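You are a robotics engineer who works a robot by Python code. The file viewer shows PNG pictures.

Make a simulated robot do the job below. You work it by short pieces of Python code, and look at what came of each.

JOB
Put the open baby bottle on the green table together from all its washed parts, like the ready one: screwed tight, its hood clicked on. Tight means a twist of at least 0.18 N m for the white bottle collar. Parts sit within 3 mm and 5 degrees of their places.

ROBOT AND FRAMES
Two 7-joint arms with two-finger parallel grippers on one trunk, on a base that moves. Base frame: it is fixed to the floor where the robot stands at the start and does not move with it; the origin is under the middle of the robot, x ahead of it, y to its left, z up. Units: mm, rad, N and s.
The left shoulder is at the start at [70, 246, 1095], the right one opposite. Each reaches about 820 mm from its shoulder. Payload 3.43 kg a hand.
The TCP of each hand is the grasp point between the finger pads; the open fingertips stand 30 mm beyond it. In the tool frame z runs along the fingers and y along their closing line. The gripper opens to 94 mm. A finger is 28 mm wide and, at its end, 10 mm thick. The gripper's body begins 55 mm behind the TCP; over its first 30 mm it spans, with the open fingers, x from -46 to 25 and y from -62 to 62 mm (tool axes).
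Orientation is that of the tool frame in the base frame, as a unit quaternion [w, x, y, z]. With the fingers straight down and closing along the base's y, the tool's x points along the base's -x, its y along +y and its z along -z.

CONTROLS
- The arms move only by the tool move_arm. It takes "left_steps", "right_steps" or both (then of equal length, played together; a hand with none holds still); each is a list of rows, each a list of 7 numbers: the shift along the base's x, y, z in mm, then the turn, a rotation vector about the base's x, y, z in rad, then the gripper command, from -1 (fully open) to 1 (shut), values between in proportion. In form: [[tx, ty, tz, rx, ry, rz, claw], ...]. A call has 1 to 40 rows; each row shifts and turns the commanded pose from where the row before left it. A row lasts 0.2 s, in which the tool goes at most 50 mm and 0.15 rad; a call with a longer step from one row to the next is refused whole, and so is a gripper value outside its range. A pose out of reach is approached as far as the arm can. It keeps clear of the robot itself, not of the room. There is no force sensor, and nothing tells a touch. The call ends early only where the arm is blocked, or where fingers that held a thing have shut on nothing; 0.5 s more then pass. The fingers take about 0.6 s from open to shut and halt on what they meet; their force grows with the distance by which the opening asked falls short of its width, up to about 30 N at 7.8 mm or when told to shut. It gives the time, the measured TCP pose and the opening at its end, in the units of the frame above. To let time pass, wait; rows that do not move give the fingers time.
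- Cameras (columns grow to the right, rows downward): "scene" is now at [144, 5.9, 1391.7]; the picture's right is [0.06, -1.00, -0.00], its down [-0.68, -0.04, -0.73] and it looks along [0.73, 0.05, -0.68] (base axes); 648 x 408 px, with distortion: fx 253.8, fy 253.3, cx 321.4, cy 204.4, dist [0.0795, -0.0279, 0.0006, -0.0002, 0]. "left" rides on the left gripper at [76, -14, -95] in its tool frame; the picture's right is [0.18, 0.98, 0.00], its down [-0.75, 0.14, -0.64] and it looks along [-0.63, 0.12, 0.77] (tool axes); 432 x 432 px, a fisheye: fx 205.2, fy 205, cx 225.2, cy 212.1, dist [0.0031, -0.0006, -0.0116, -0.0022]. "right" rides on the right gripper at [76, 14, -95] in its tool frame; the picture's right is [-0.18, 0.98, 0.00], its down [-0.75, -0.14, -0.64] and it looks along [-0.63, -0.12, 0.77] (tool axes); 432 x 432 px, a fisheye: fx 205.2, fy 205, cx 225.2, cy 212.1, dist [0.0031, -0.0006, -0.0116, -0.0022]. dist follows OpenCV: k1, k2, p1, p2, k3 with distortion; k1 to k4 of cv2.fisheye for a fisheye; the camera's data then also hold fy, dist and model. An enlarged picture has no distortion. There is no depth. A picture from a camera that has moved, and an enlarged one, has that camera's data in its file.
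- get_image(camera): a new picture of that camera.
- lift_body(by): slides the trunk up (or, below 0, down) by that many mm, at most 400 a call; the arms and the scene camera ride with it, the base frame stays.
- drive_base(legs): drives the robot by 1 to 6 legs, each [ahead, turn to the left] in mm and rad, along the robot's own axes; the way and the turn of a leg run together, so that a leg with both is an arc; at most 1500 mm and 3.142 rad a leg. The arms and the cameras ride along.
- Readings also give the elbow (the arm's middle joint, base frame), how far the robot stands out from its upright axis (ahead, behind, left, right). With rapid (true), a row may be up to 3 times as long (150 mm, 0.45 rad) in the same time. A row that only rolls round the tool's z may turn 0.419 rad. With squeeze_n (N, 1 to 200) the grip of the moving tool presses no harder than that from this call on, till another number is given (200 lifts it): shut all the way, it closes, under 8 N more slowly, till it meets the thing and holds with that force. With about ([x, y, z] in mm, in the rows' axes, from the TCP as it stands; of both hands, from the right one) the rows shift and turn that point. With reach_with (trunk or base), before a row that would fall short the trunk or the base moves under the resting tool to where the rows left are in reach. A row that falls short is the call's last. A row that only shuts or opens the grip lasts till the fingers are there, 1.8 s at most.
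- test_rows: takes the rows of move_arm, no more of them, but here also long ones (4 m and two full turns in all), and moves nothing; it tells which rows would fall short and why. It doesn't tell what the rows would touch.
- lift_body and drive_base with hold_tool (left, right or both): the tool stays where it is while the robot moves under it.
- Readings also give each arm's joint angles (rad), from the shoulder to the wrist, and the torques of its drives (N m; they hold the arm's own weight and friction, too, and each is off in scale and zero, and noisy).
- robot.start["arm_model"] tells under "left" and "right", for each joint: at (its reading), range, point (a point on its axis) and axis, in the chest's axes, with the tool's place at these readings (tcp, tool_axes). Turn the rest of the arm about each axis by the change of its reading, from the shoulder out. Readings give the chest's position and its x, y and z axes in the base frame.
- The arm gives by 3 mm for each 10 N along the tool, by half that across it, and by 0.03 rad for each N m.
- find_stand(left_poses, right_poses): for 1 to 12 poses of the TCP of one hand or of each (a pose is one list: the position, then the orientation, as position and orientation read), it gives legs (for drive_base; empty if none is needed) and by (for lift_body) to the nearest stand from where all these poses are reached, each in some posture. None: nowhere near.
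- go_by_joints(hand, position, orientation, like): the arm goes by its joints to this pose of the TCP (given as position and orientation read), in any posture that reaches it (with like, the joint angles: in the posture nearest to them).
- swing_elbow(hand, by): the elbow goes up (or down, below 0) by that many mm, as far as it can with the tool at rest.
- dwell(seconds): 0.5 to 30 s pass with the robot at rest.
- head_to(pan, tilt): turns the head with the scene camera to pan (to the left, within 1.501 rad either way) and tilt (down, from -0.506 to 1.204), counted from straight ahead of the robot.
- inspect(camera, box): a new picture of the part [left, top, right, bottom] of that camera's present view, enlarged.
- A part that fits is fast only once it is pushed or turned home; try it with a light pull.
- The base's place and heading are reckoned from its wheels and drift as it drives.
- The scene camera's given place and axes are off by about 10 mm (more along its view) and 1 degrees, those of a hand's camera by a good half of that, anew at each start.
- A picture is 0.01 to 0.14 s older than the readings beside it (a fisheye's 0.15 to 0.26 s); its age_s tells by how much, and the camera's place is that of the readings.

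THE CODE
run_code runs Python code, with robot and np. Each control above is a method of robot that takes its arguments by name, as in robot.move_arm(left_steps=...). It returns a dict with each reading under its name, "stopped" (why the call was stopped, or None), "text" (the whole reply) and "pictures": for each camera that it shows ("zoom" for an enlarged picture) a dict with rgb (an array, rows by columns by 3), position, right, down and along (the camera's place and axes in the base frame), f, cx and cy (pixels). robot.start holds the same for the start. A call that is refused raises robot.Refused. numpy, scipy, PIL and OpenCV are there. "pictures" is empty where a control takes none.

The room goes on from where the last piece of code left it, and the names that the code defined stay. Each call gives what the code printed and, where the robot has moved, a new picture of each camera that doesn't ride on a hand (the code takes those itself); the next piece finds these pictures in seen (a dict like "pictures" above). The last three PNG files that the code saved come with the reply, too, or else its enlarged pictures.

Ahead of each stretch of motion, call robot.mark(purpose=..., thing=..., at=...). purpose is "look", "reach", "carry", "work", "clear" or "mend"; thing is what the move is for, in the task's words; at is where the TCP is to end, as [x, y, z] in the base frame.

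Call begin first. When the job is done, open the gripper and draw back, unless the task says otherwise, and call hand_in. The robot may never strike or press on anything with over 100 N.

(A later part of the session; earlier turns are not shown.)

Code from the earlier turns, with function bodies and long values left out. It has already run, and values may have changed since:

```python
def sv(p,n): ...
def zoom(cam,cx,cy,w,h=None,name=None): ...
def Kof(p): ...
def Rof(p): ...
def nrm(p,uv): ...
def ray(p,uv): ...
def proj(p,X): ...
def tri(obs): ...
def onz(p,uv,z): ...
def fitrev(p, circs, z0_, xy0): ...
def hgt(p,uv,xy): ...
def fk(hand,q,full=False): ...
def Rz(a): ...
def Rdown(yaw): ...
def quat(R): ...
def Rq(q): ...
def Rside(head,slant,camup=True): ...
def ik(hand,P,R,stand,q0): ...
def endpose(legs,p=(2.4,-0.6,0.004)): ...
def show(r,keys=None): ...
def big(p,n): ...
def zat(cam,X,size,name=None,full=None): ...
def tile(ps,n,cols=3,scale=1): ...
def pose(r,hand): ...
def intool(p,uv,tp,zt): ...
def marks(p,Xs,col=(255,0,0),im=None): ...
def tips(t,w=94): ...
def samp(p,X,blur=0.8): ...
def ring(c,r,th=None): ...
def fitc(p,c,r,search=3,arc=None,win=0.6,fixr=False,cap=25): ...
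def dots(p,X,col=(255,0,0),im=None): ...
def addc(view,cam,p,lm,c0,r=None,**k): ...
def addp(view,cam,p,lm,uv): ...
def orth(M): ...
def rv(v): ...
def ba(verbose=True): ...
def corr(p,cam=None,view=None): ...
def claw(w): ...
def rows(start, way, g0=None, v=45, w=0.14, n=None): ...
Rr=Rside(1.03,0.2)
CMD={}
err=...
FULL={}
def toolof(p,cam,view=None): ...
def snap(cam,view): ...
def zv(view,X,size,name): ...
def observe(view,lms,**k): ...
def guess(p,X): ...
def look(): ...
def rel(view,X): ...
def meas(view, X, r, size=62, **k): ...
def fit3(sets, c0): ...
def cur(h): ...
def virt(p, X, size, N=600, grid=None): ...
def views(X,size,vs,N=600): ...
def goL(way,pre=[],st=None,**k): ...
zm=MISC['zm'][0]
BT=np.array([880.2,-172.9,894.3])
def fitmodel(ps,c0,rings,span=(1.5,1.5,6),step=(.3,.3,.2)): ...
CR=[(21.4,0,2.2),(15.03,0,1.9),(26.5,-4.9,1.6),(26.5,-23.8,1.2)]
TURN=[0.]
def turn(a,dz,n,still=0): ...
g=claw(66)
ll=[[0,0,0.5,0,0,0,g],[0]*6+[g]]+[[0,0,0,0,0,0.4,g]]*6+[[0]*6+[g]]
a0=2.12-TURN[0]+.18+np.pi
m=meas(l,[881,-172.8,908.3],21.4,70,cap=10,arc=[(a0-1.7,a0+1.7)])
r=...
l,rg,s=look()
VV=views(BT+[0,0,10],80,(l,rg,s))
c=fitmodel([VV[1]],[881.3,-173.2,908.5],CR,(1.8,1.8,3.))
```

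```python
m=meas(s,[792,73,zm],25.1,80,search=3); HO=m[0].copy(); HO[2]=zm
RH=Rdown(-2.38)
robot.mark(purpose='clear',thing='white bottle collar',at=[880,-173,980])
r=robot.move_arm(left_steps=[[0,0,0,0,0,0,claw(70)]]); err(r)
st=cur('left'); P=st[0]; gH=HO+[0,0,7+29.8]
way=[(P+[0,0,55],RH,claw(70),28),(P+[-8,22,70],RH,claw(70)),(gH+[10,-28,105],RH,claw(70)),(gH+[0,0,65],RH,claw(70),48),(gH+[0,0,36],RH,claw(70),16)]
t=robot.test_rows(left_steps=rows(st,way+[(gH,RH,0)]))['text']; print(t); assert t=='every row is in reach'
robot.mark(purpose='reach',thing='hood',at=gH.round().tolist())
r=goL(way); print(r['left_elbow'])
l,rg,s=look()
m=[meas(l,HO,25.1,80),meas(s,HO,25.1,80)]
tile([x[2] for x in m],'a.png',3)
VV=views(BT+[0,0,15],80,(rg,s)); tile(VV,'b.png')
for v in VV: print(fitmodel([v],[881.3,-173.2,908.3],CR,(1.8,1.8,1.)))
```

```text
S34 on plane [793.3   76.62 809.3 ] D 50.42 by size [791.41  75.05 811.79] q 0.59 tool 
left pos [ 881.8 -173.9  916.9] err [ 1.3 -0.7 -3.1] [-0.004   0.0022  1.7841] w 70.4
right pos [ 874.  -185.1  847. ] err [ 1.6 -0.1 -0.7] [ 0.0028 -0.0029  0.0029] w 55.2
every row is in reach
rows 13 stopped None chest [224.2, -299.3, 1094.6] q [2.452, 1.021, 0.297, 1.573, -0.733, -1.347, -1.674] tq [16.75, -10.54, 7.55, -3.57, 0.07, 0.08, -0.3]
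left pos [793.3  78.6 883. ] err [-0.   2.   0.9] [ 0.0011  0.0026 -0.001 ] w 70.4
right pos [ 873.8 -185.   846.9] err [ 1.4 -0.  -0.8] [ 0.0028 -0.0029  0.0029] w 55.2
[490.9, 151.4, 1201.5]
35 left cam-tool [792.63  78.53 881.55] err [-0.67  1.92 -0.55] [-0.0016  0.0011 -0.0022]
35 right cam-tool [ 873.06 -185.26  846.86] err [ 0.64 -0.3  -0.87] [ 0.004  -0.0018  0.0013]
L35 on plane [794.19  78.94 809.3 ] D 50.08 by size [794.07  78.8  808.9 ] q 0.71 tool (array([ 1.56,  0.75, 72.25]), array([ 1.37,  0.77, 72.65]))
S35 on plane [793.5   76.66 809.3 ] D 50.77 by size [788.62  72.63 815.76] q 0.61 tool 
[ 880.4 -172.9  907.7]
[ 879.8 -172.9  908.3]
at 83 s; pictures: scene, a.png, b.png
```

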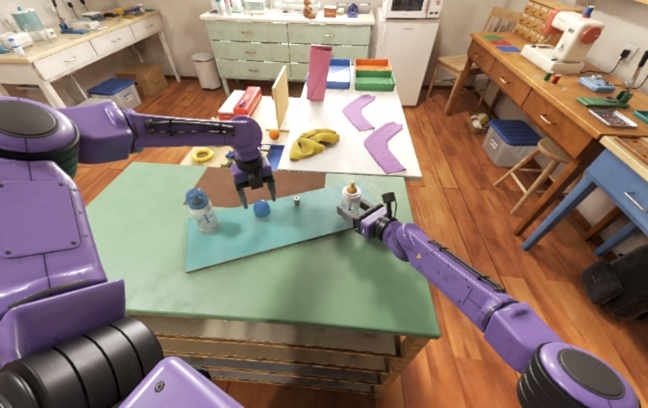

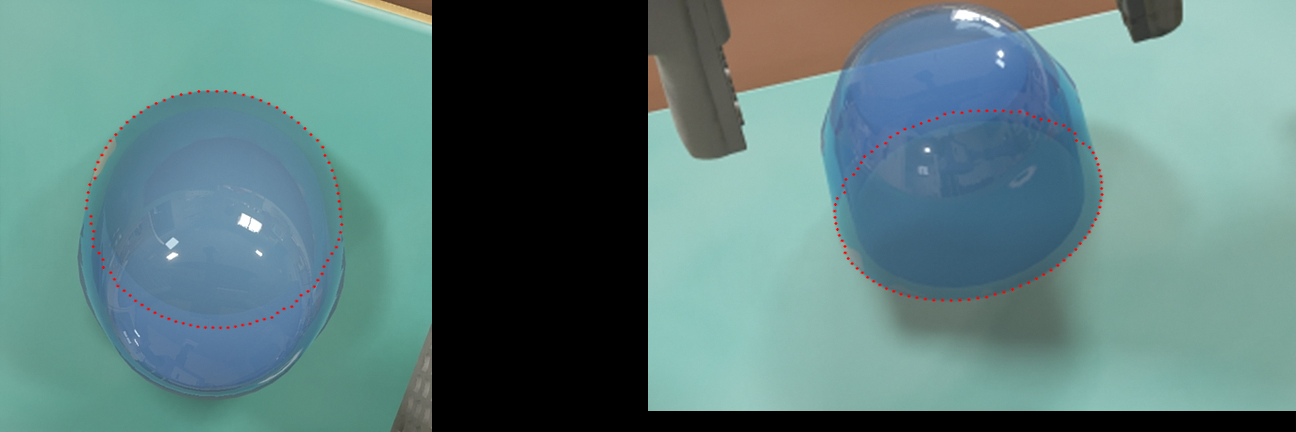

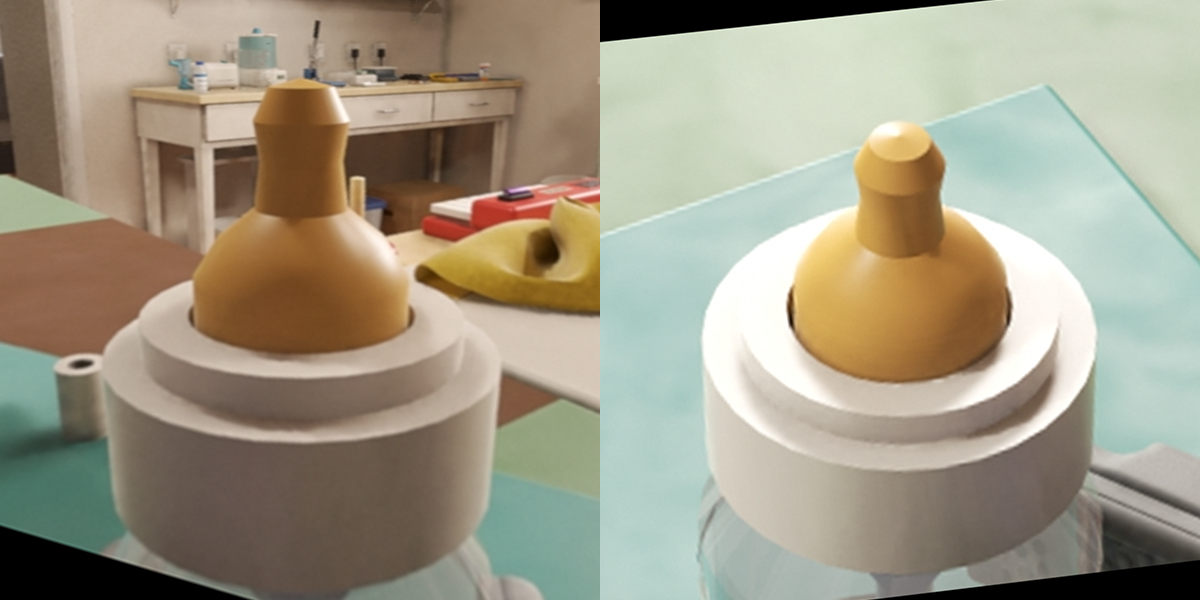

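```python
d=RH@[.8,.7,72.4-36.5]; g=claw(64)
r=robot.move_arm(left_steps=[[d[0],d[1],d[2]*.55,0,0,0,g],[0,0,d[2]*.3,0,0,0,g],[0,0,d[2]*.15,0,0,0,g],[0]*6+[g]]); CMD['left']=(gH,RH); err(r)
l,rg,s=look()
m=[meas(l,HO,25.1,80)]
t=toolof(FULL[l],'left')
tile([m[0][2]]+[marks(corr(zv(v,HO+[0,0,15],90,'c')),tips(t,r['left_gripper_width']+1.7)) for v in (s,rg)],'a.png')
```

```text
left pos [793.4  78.4 846.3] err [0.1 1.8 0.2] [ 0.0011  0.0026 -0.001 ] w 64.5
right pos [ 873.8 -185.1  846.9] err [ 1.4 -0.1 -0.8] [ 0.0047 -0.0037  0.001 ] w 55.2
36 left cam-tool [792.56  77.9  845.7 ] err [-0.74  1.28 -0.4 ] [-0.0002 -0.0003 -0.0006]
36 right cam-tool [ 873.08 -185.37  846.86] err [ 0.65 -0.4  -0.87] [ 0.004  -0.0018  0.0011]
L36 on plane [793.3   77.62 809.3 ] D 50.55 by size [793.63  78.03 810.18] q 0.75 tool (array([ 0.34,  0.7 , 36.4 ]), array([ 0.86,  0.63, 35.52]))
at 84 s; pictures: scene, a.png
```

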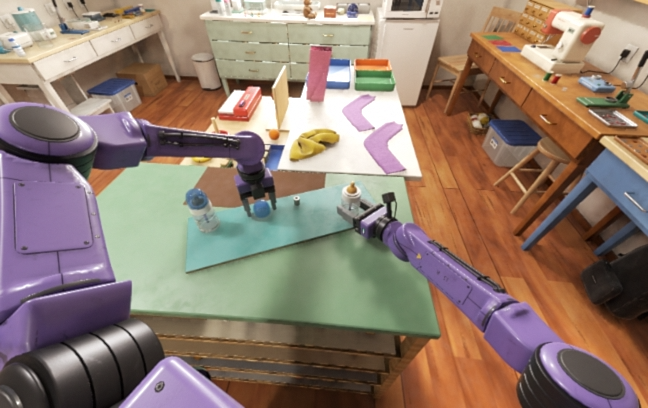

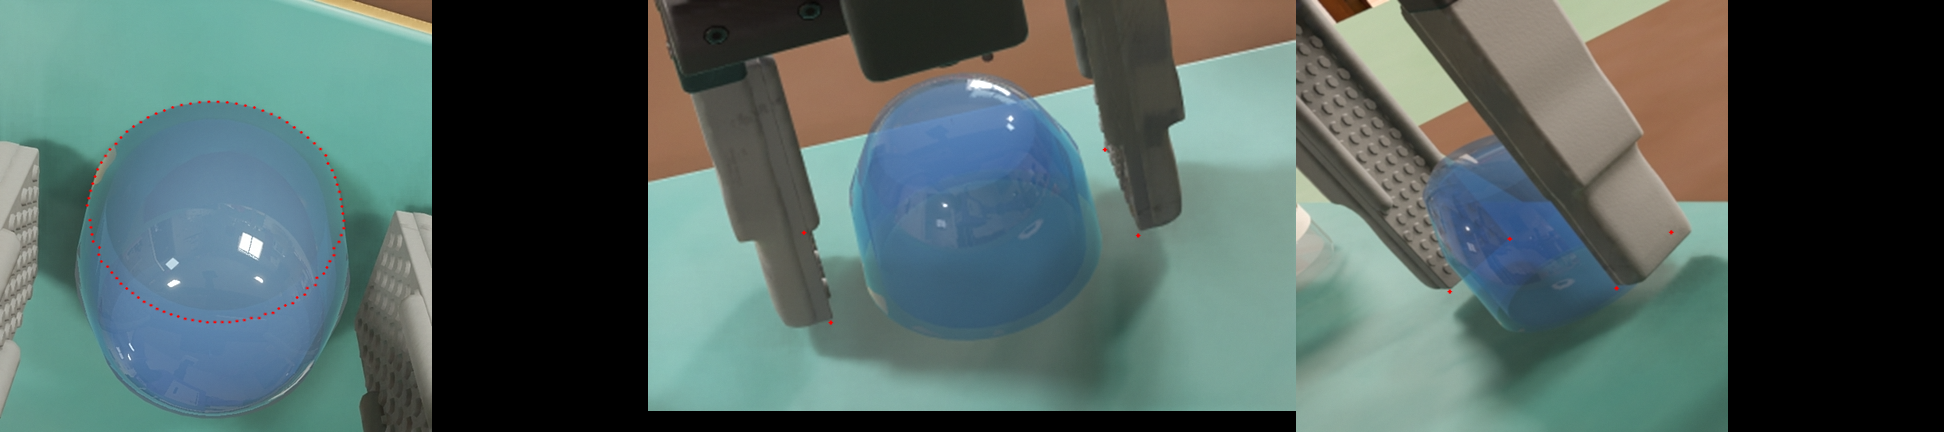

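```python
r=robot.move_arm(left_steps=[[0]*6+[1]],squeeze_n=20); err(r)
assert 44<r['left_gripper_width']<52
st=cur('left'); P=st[0]; BT=np.array([880.2,-172.9,894.3]); RH2=Rdown(-2.55); hov=np.array([BT[0],BT[1],950.])
way=[(P+[1,-3,35],RH,1,20),(P+[12,-36,112],RH,1),(P+[32,-92,142],Rdown(-2.45),1),(hov+[-3,8,42],RH2,1),(hov+[0,0,34],RH2,1),(hov,RH2,1,12)]
robot.mark(purpose='carry',thing='hood',at=[880,-173,940])
r=goL(way)
l,rg,s=look(); VV=views(BT+[0,0,20],80,(l,rg,s)); tile(VV,'a.png')
```

```text
left pos [793.9  78.9 846.5] err [0.6 2.3 0.4] [-0.0007  0.0019 -0.001 ] w 50.0
right pos [ 873.8 -185.1  847. ] err [ 1.4 -0.1 -0.7] [ 0.0038 -0.0027 -0.0022] w 55.2
rows 15 stopped None chest [224.7, -299.9, 1095.3] q [2.124, 0.349, 0.644, 1.114, -0.318, -1.51, -1.574] tq [23.54, 0.66, 4.93, -5.86, 0.07, 0.04, -0.33]
left pos [ 881.2 -176.1  953.2] err [ 1.  -3.2  3.2] [ 0.0044 -0.0007 -0.0031] w 50.0
right pos [ 873.9 -185.3  846.9] err [ 1.5 -0.3 -0.8] [ 0.002  -0.002  -0.0003] w 55.2
37 left cam-tool [ 881.08 -176.32  953.27] err [ 0.88 -3.42  3.27] [ 0.0009 -0.0032 -0.0049]
37 right cam-tool [ 873.17 -185.57  846.86] err [ 0.75 -0.6  -0.86] [ 0.004  -0.0018  0.0011]
at 89 s; pictures: scene, a.png
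```

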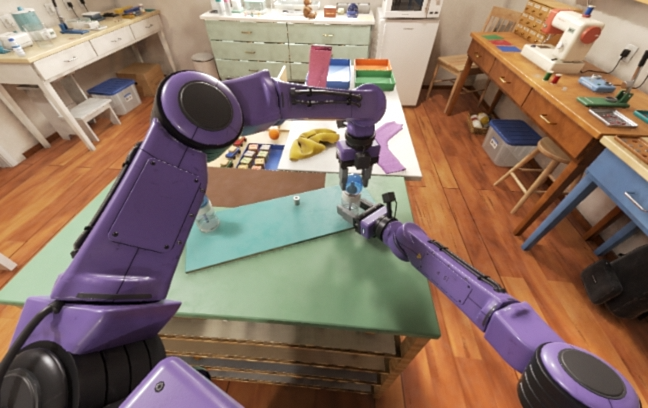

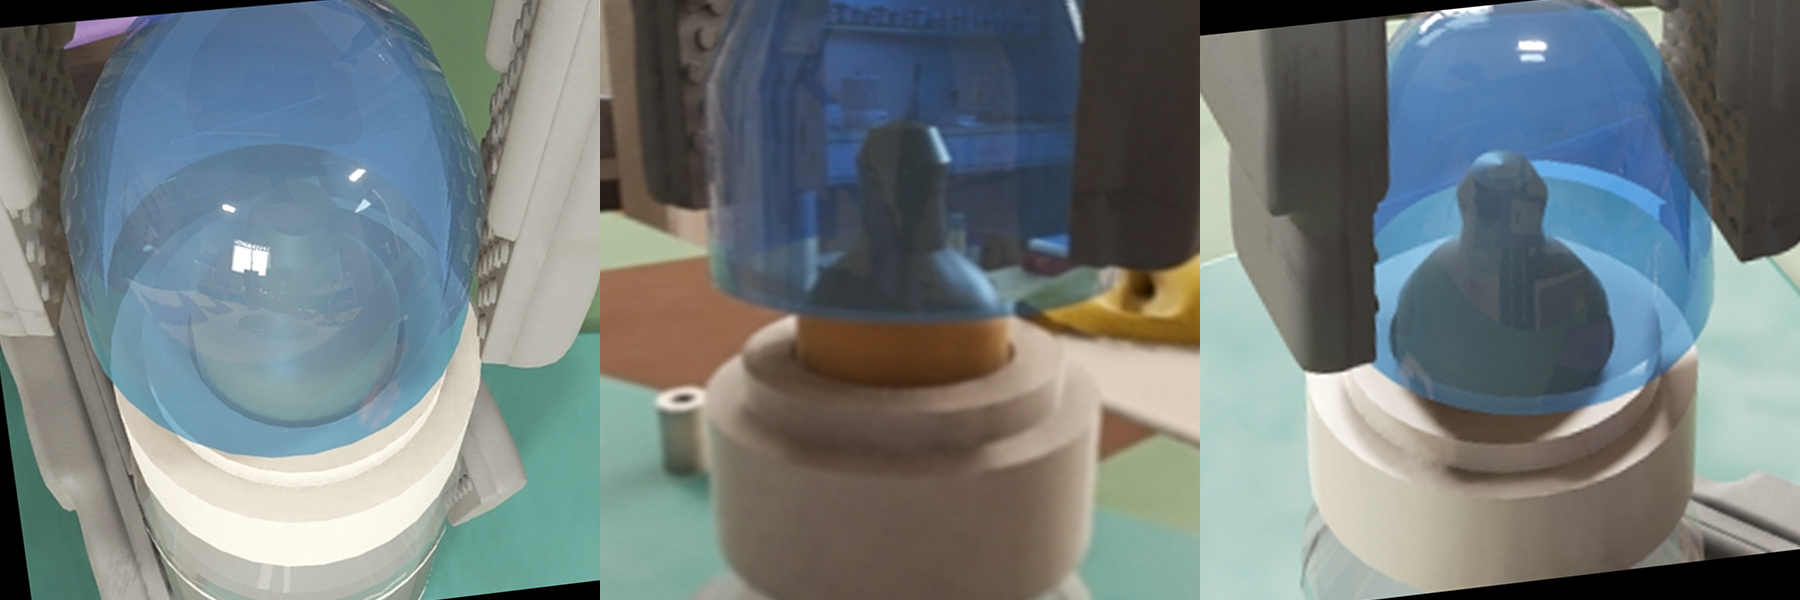

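```python
r=robot.move_arm(left_steps=[[-1.3,3.0,-3.5,-.001,.002,0,1],[0,0,-3,0,0,0,1],[0]*6+[1],[0]*6+[1]]); err(r); print(r['left_joint torques'])
l,rg,s=look(); VV=views(BT+[0,0,16],80,(l,rg,s)); tile(VV,'a.png')
def hoodoff(VV):
    zz=toolof(FULL[l],'left')[0][2]-36.4
    for v in VV:
        c=fitmodel([v],[880.2,-173,908],CR[2:],(2.1,2.1,1.),(.15,.15,.25)); h=fitmodel([v],[880.2,-173,zz],[(25.15,0,1.6)],(3,3,2),(.15,.15,.25)); d=h-c
        print(c,h,d.round(2),'right',round(d@v['right'],2))
hoodoff(VV)
```

```text
left pos [ 880.2 -172.9  945.2] err [ 0.   0.  -4.8] [ 0.0025 -0.0013 -0.0031] w 50.0
right pos [ 873.9 -185.3  846.9] err [ 1.5 -0.3 -0.8] [ 0.002  -0.002  -0.0003] w 55.2
[23.43, -0.36, 4.82, -6.27, 0.12, 0.06, -0.29]
38 left cam-tool [ 880.83 -172.98  944.54] err [ 0.63 -0.08 -5.46] [ 0.0014 -0.0015 -0.0049]
38 right cam-tool [ 873.19 -185.56  846.87] err [ 0.76 -0.59 -0.85] [ 0.0041 -0.0019  0.0011]
[ 881.1  -172.7   907.25] [ 881.25 -172.55  910.14] [0.15 0.15 2.89] right 0.02
[ 880.65 -173.15  907.75] [ 880.35 -171.95  910.14] [-0.3   1.2   2.39] right -0.72
[ 879.75 -173.3   908.5 ] [ 877.35 -175.1   906.39] [-2.4  -1.8  -2.11] right 1.28
at 90 s; pictures: scene, a.png
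```

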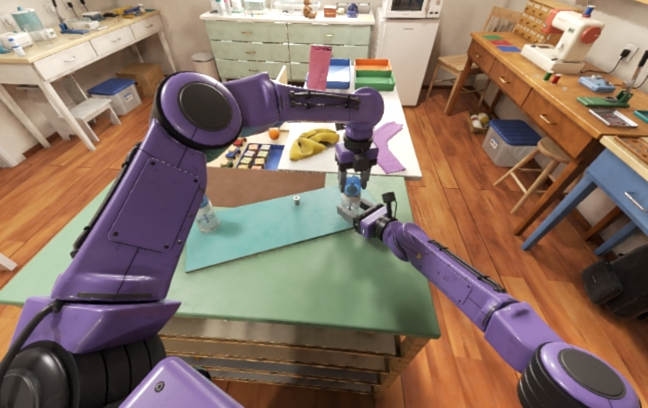

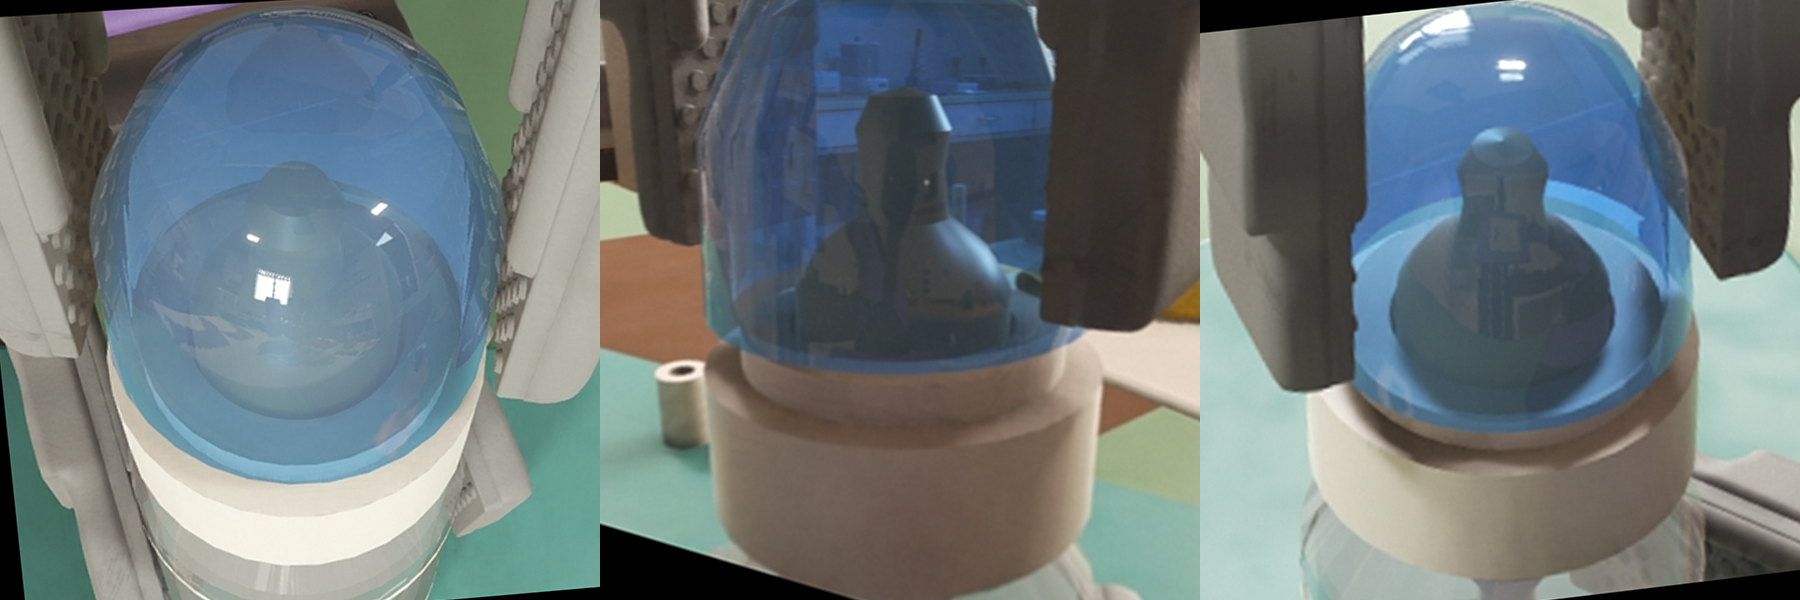

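```python
robot.mark(purpose='work',thing='hood',at=[880,-173,939])
r=robot.move_arm(left_steps=[[.2,0,-3,0,0,0,1],[0,0,-3,0,0,0,1],[0,0,-3,0,0,0,1],[0]*6+[1],[0]*6+[1]]); err(r); print(r['left_joint torques'],r['stopped'])
l,rg,s=look(); VV=views(BT+[0,0,16],80,(l,rg,s)); tile(VV,'a.png')
```

```text
left pos [ 880.2 -172.5  938.2] err [  0.    0.4 -11.8] [ 0.0037 -0.0052 -0.005 ] w 50.0
right pos [ 872.8 -184.4  846.8] err [ 0.4  0.6 -0.9] [ 0.0047 -0.0069  0.    ] w 55.2
[19.8, -0.03, 3.55, -3.75, 0.36, 0.12, -0.26] None
39 left cam-tool [ 880.52 -173.13  938.53] err [  0.32  -0.23 -11.47] [ 0.0034 -0.0052 -0.004 ]
39 right cam-tool [ 872.81 -184.46  846.71] err [ 0.38  0.5  -1.02] [ 0.0021 -0.0047  0.0003]
at 91 s; pictures: scene, a.png
```

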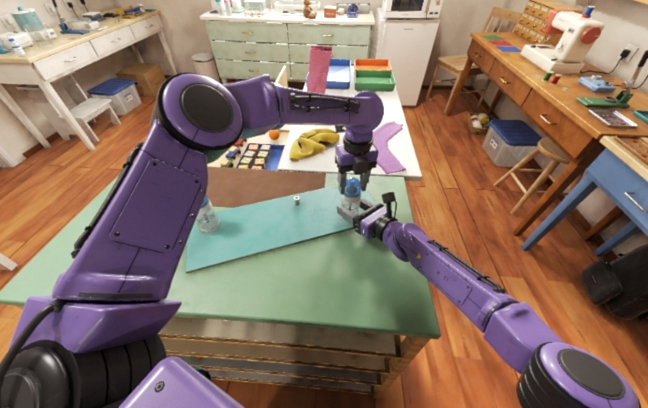

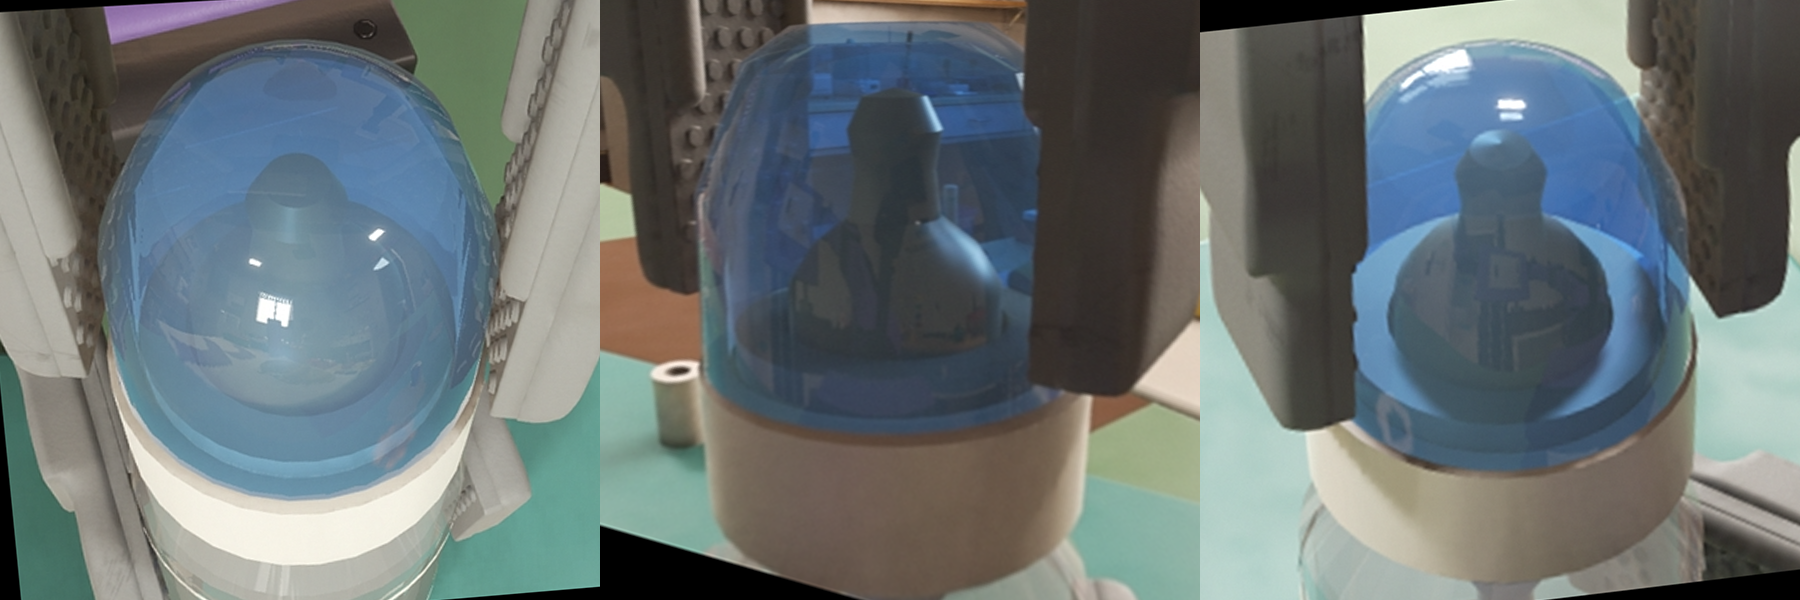

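```python
r=robot.move_arm(left_steps=[[0,0,-3,0,0,0,1],[0,0,-3,0,0,0,1],[0,0,-2,0,0,0,1],[0]*6+[1],[0]*6+[1]],squeeze_n=28); err(r); print(r['left_joint torques'],r['stopped'])
l,rg,s=look(); VV=views(BT+[0,0,16],80,(l,rg,s)); tile(VV,'a.png'); VP=VV
```

```text
left pos [ 880.4 -173.7  937.7] err [  0.2  -0.8 -12.3] [-0.0013 -0.0025 -0.005 ] w 49.5
right pos [ 872.6 -184.5  846.7] err [ 0.2  0.5 -1. ] [ 0.0047 -0.0037  0.001 ] w 55.2
[10.43, -0.13, -0.04, -1.0, 0.36, 0.35, -0.34] None
40 left cam-tool [ 879.77 -172.99  937.83] err [ -0.43  -0.09 -12.17] [ 0.0009 -0.0023 -0.0055]
40 right cam-tool [ 872.57 -184.63  846.62] err [ 0.15  0.33 -1.11] [ 0.0027 -0.0036 -0.0006]
at 92 s; pictures: scene, a.png
```

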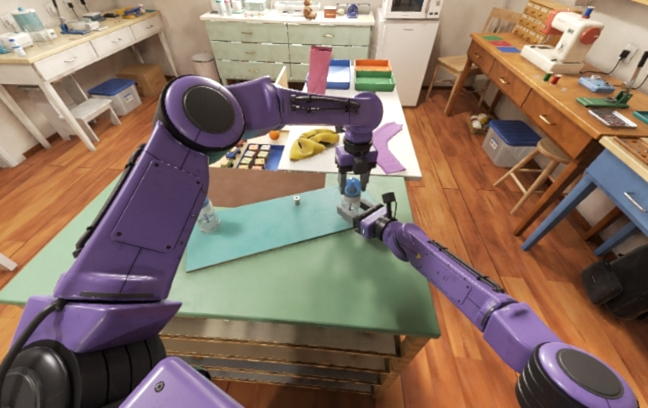

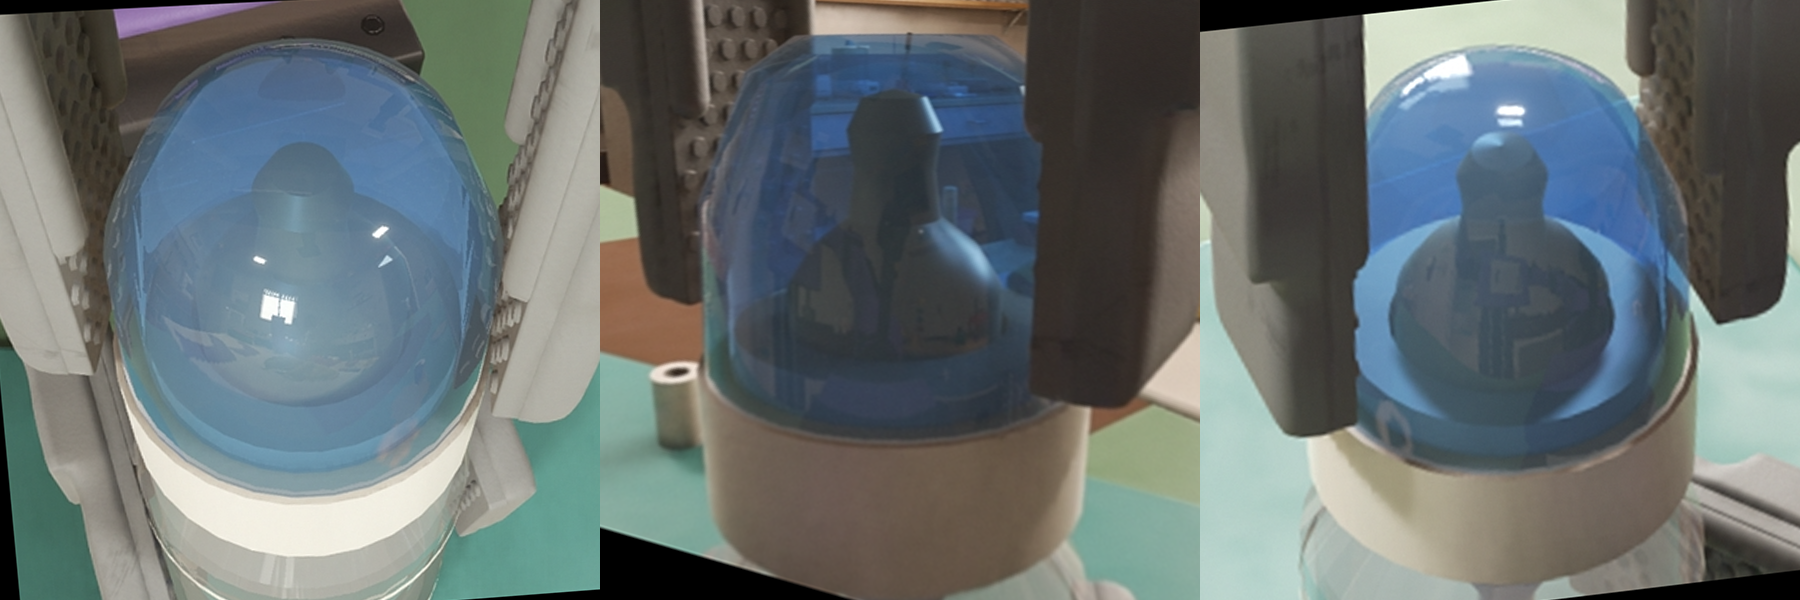

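```python
r=robot.move_arm(left_steps=[[0,0,5,0,0,0,1],[0,0,4,0,0,0,1],[0,0,2,0,0,0,1],[0]*6+[1],[0]*6+[1]]); err(r); print(r['left_joint torques'],r['right_joint torques'],r['stopped'])
l,rg,s=look(); VV=views(BT+[0,0,16],80,(l,rg,s)); tile(VV,'a.png')
```

```text
left pos [ 878.4 -171.9  939.9] err [ -1.8   1.  -10.1] [ 0.0006 -0.0019 -0.0031] w 49.5
right pos [ 873.3 -184.4  847.7] err [ 0.9  0.6 -0. ] [ 0.005  -0.0067  0.0024] w 55.2
[24.36, -1.1, 6.56, -4.59, 0.85, -0.29, -0.34] [18.95, -2.12, 7.72, 1.18, 0.29, 0.2, 0.17] None
41 left cam-tool [ 880.73 -172.61  937.15] err [  0.53   0.29 -12.85] [ 0.0017 -0.0029 -0.0018]
41 right cam-tool [ 873.6  -185.41  847.65] err [ 1.18 -0.44 -0.08] [ 0.0053 -0.0085  0.0023]
at 93 s; pictures: scene, a.png
```

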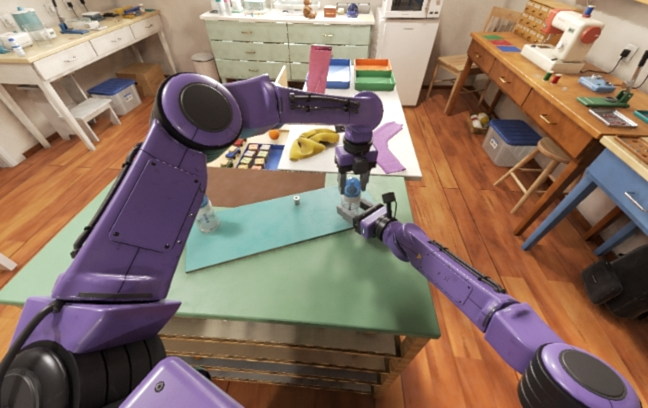

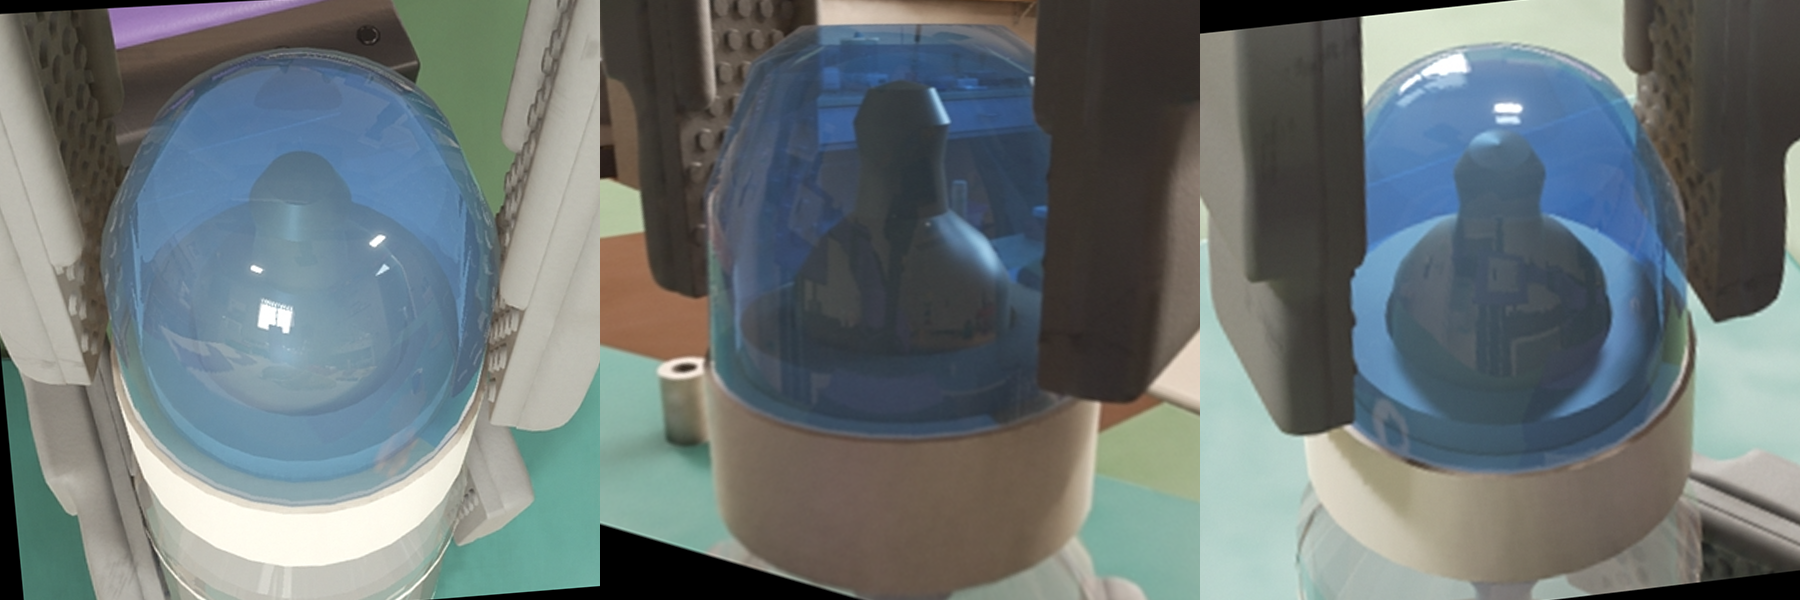

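```python
r=robot.move_arm(left_steps=[[0,0,2.5,0,0,0,1],[0]*6+[1],[0]*6+[1]]); err(r); print(r['left_joint torques'],r['right_joint torques'],r['stopped'])
l,rg,s=look(); VV=views(BT+[0,0,16],80,(l,rg,s)); tile(VV,'a.png')
```

```text
left pos [ 880.5 -173.   939.9] err [  0.3  -0.1 -10.1] [ 0.0006 -0.0019 -0.0031] w 49.5
right pos [ 872.8 -185.2  849.8] err [ 0.4 -0.2  2.1] [ 0.005  -0.0067  0.0024] w 55.2
[25.57, -1.18, 6.11, -5.9, 0.73, -0.47, -0.39] [18.67, -1.89, 6.76, 0.78, 0.14, 0.33, 0.16] None
42 left cam-tool [ 881.1  -172.24  937.73] err [  0.9    0.66 -12.27] [ 0.0014 -0.0016 -0.0018]
42 right cam-tool [ 872.19 -185.64  848.54] err [-0.23 -0.68  0.81] [ 0.0059 -0.0064  0.0026]
at 94 s; pictures: scene, a.png
```

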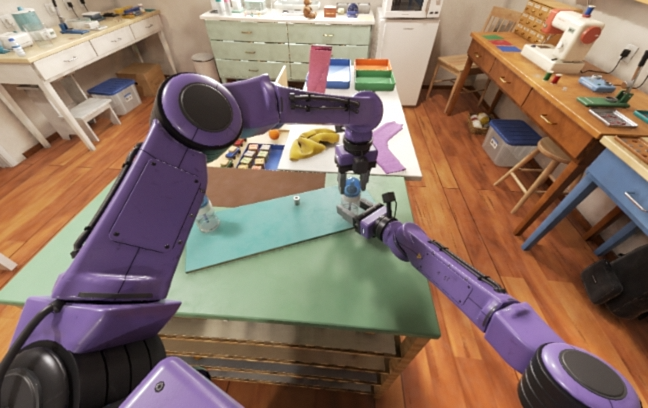

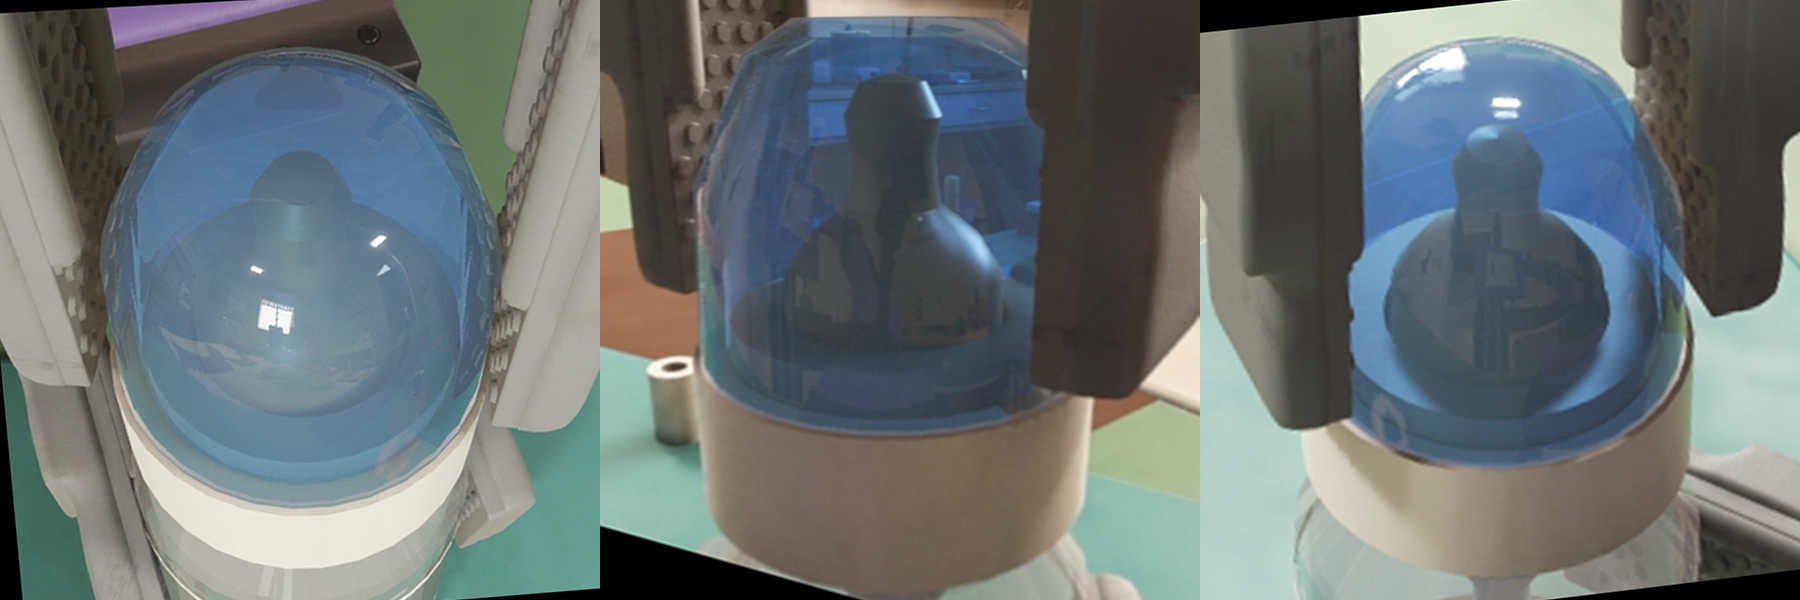

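```python
robot.mark(purpose='clear',thing='baby bottle',at=[860,-160,1050])
r=robot.move_arm(left_steps=[[0,0,-4.5,0,0,0,1],[0]*6+[1],[0]*6+[claw(80)]]); err(r); print(r['stopped'])
b=-Rr[:,2]
ll=[[0,0,0,0,0,0,claw(80)],[0,0,20,0,0,0,-1],[0,0,30,0,0,0,-1],[-8,5,35,0,0,0,-1],[-12,8,28,0,0,0,-1],[0]*6+[-1]]
rr=[[0]*6+[-1],[*(b*20),0,0,0,-1],[*(b*30),0,0,0,-1],[*(b*30+[0,0,6]),0,0,0,-1],[*(b*20+[0,0,12]),0,0,0,-1],[0]*6+[-1]]
t=robot.test_rows(left_steps=ll,right_steps=rr)['text']; print(t); assert t=='every row is in reach'
r=robot.move_arm(left_steps=ll,right_steps=rr); err(r); print(r['stopped'])
l,rg,s=look()
X=np.array([880.2,-172.9,878]); Y=np.array([691,187,878.])
A=views(X,170,(rg,s),600); Bv=views(Y,170,(rg,),600); tile(A+Bv,'a.png')
C=views(X+[0,0,37],90,(rg,),900)+views(Y+[0,0,37],90,(rg,),900); tile(C,'b.png')
```

```text
left pos [ 880.  -172.5  937.4] err [ -0.2   0.4 -12.6] [ 0.0006 -0.0019 -0.0031] w 79.6
right pos [ 873.1 -185.5  847.2] err [ 0.7 -0.5 -0.5] [ 0.0021 -0.0016  0.0036] w 55.2
None
every row is in reach
left pos [ 858.9 -160.4 1048.6] err [-21.3  12.5  98.6] [ 0.0006 -0.0019 -0.0031] w 93.8
right pos [ 822.5 -268.7  882.7] err [-49.9 -83.7  35. ] [ 0.0028 -0.0029  0.0029] w 94.0
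None
43 left cam-tool [ 858.64 -159.71 1049.01] err [-21.56  13.19  99.01] [ 0.0002 -0.0014 -0.0044]
43 right cam-tool [ 821.43 -270.47  884.45] err [-50.99 -85.51  36.72] [ 0.002  -0.0029  0.0004]
at 97 s; pictures: scene, a.png, b.png
```

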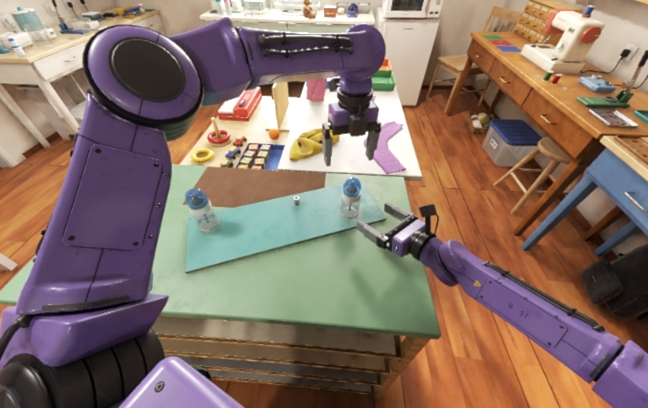

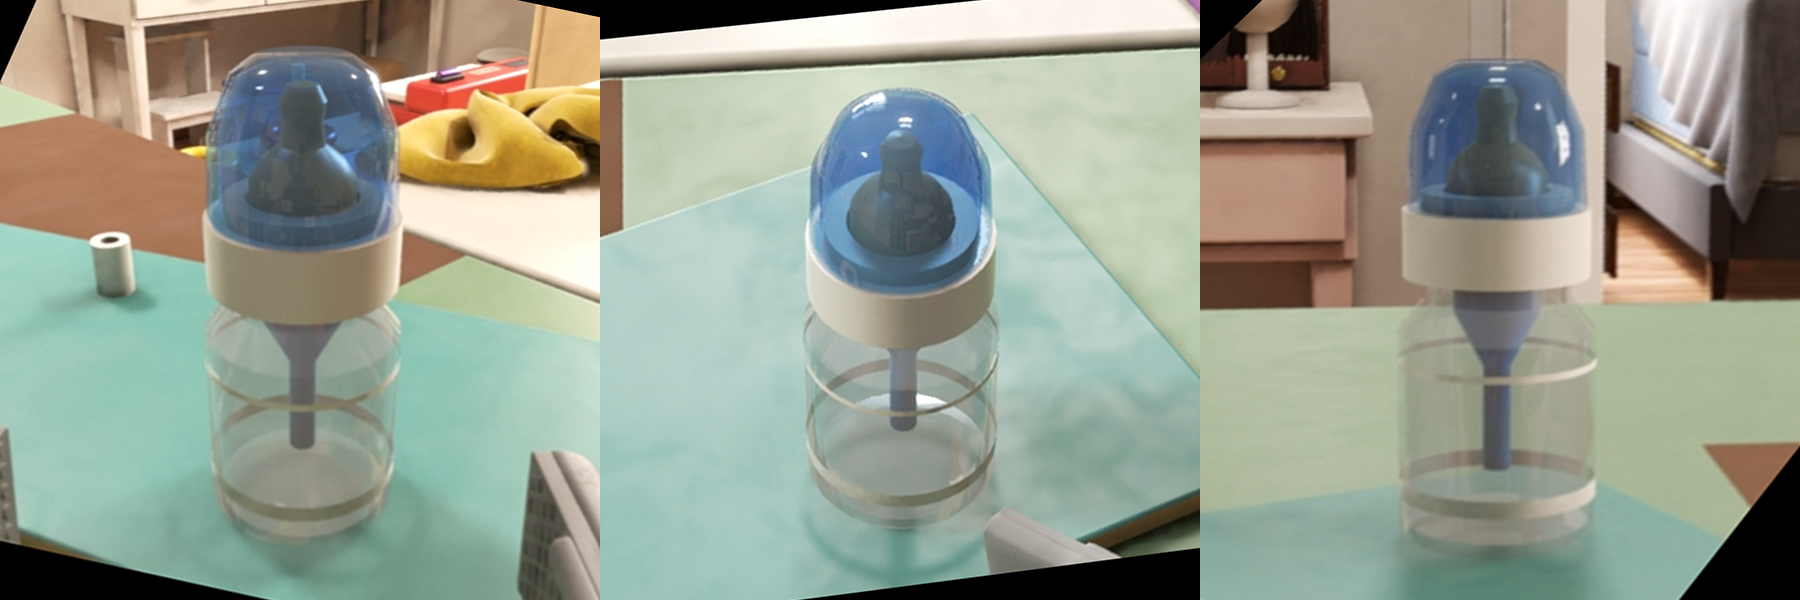

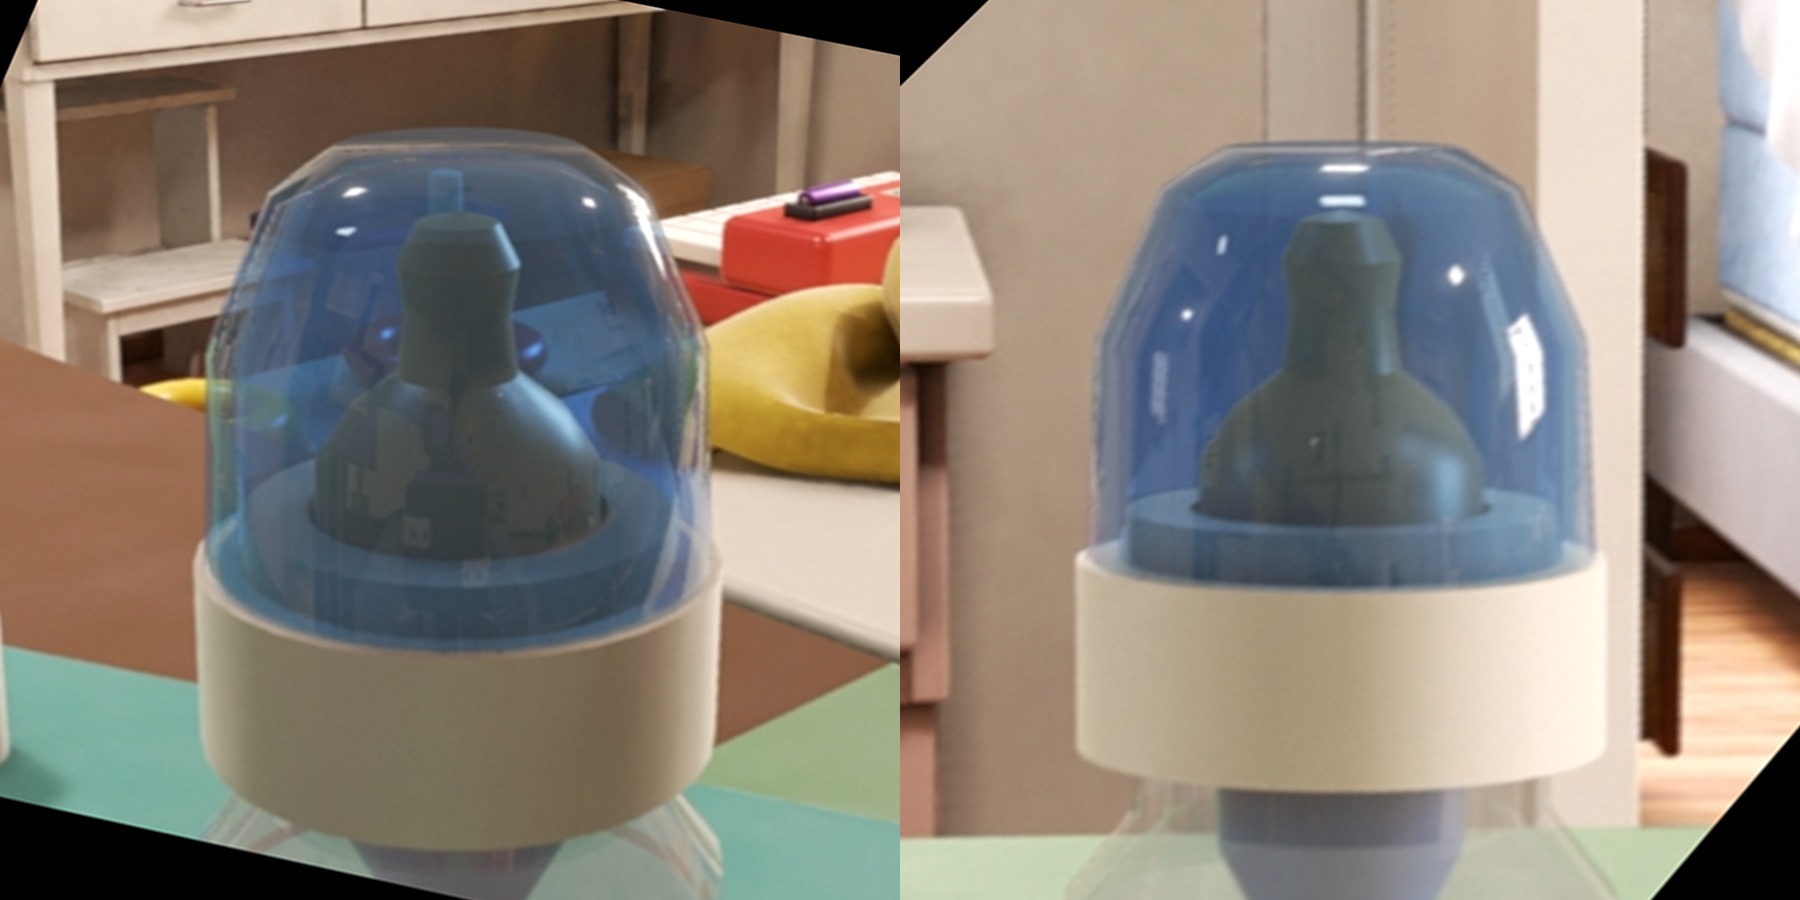

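Request:
hand_in()

```text
Handed in.
```

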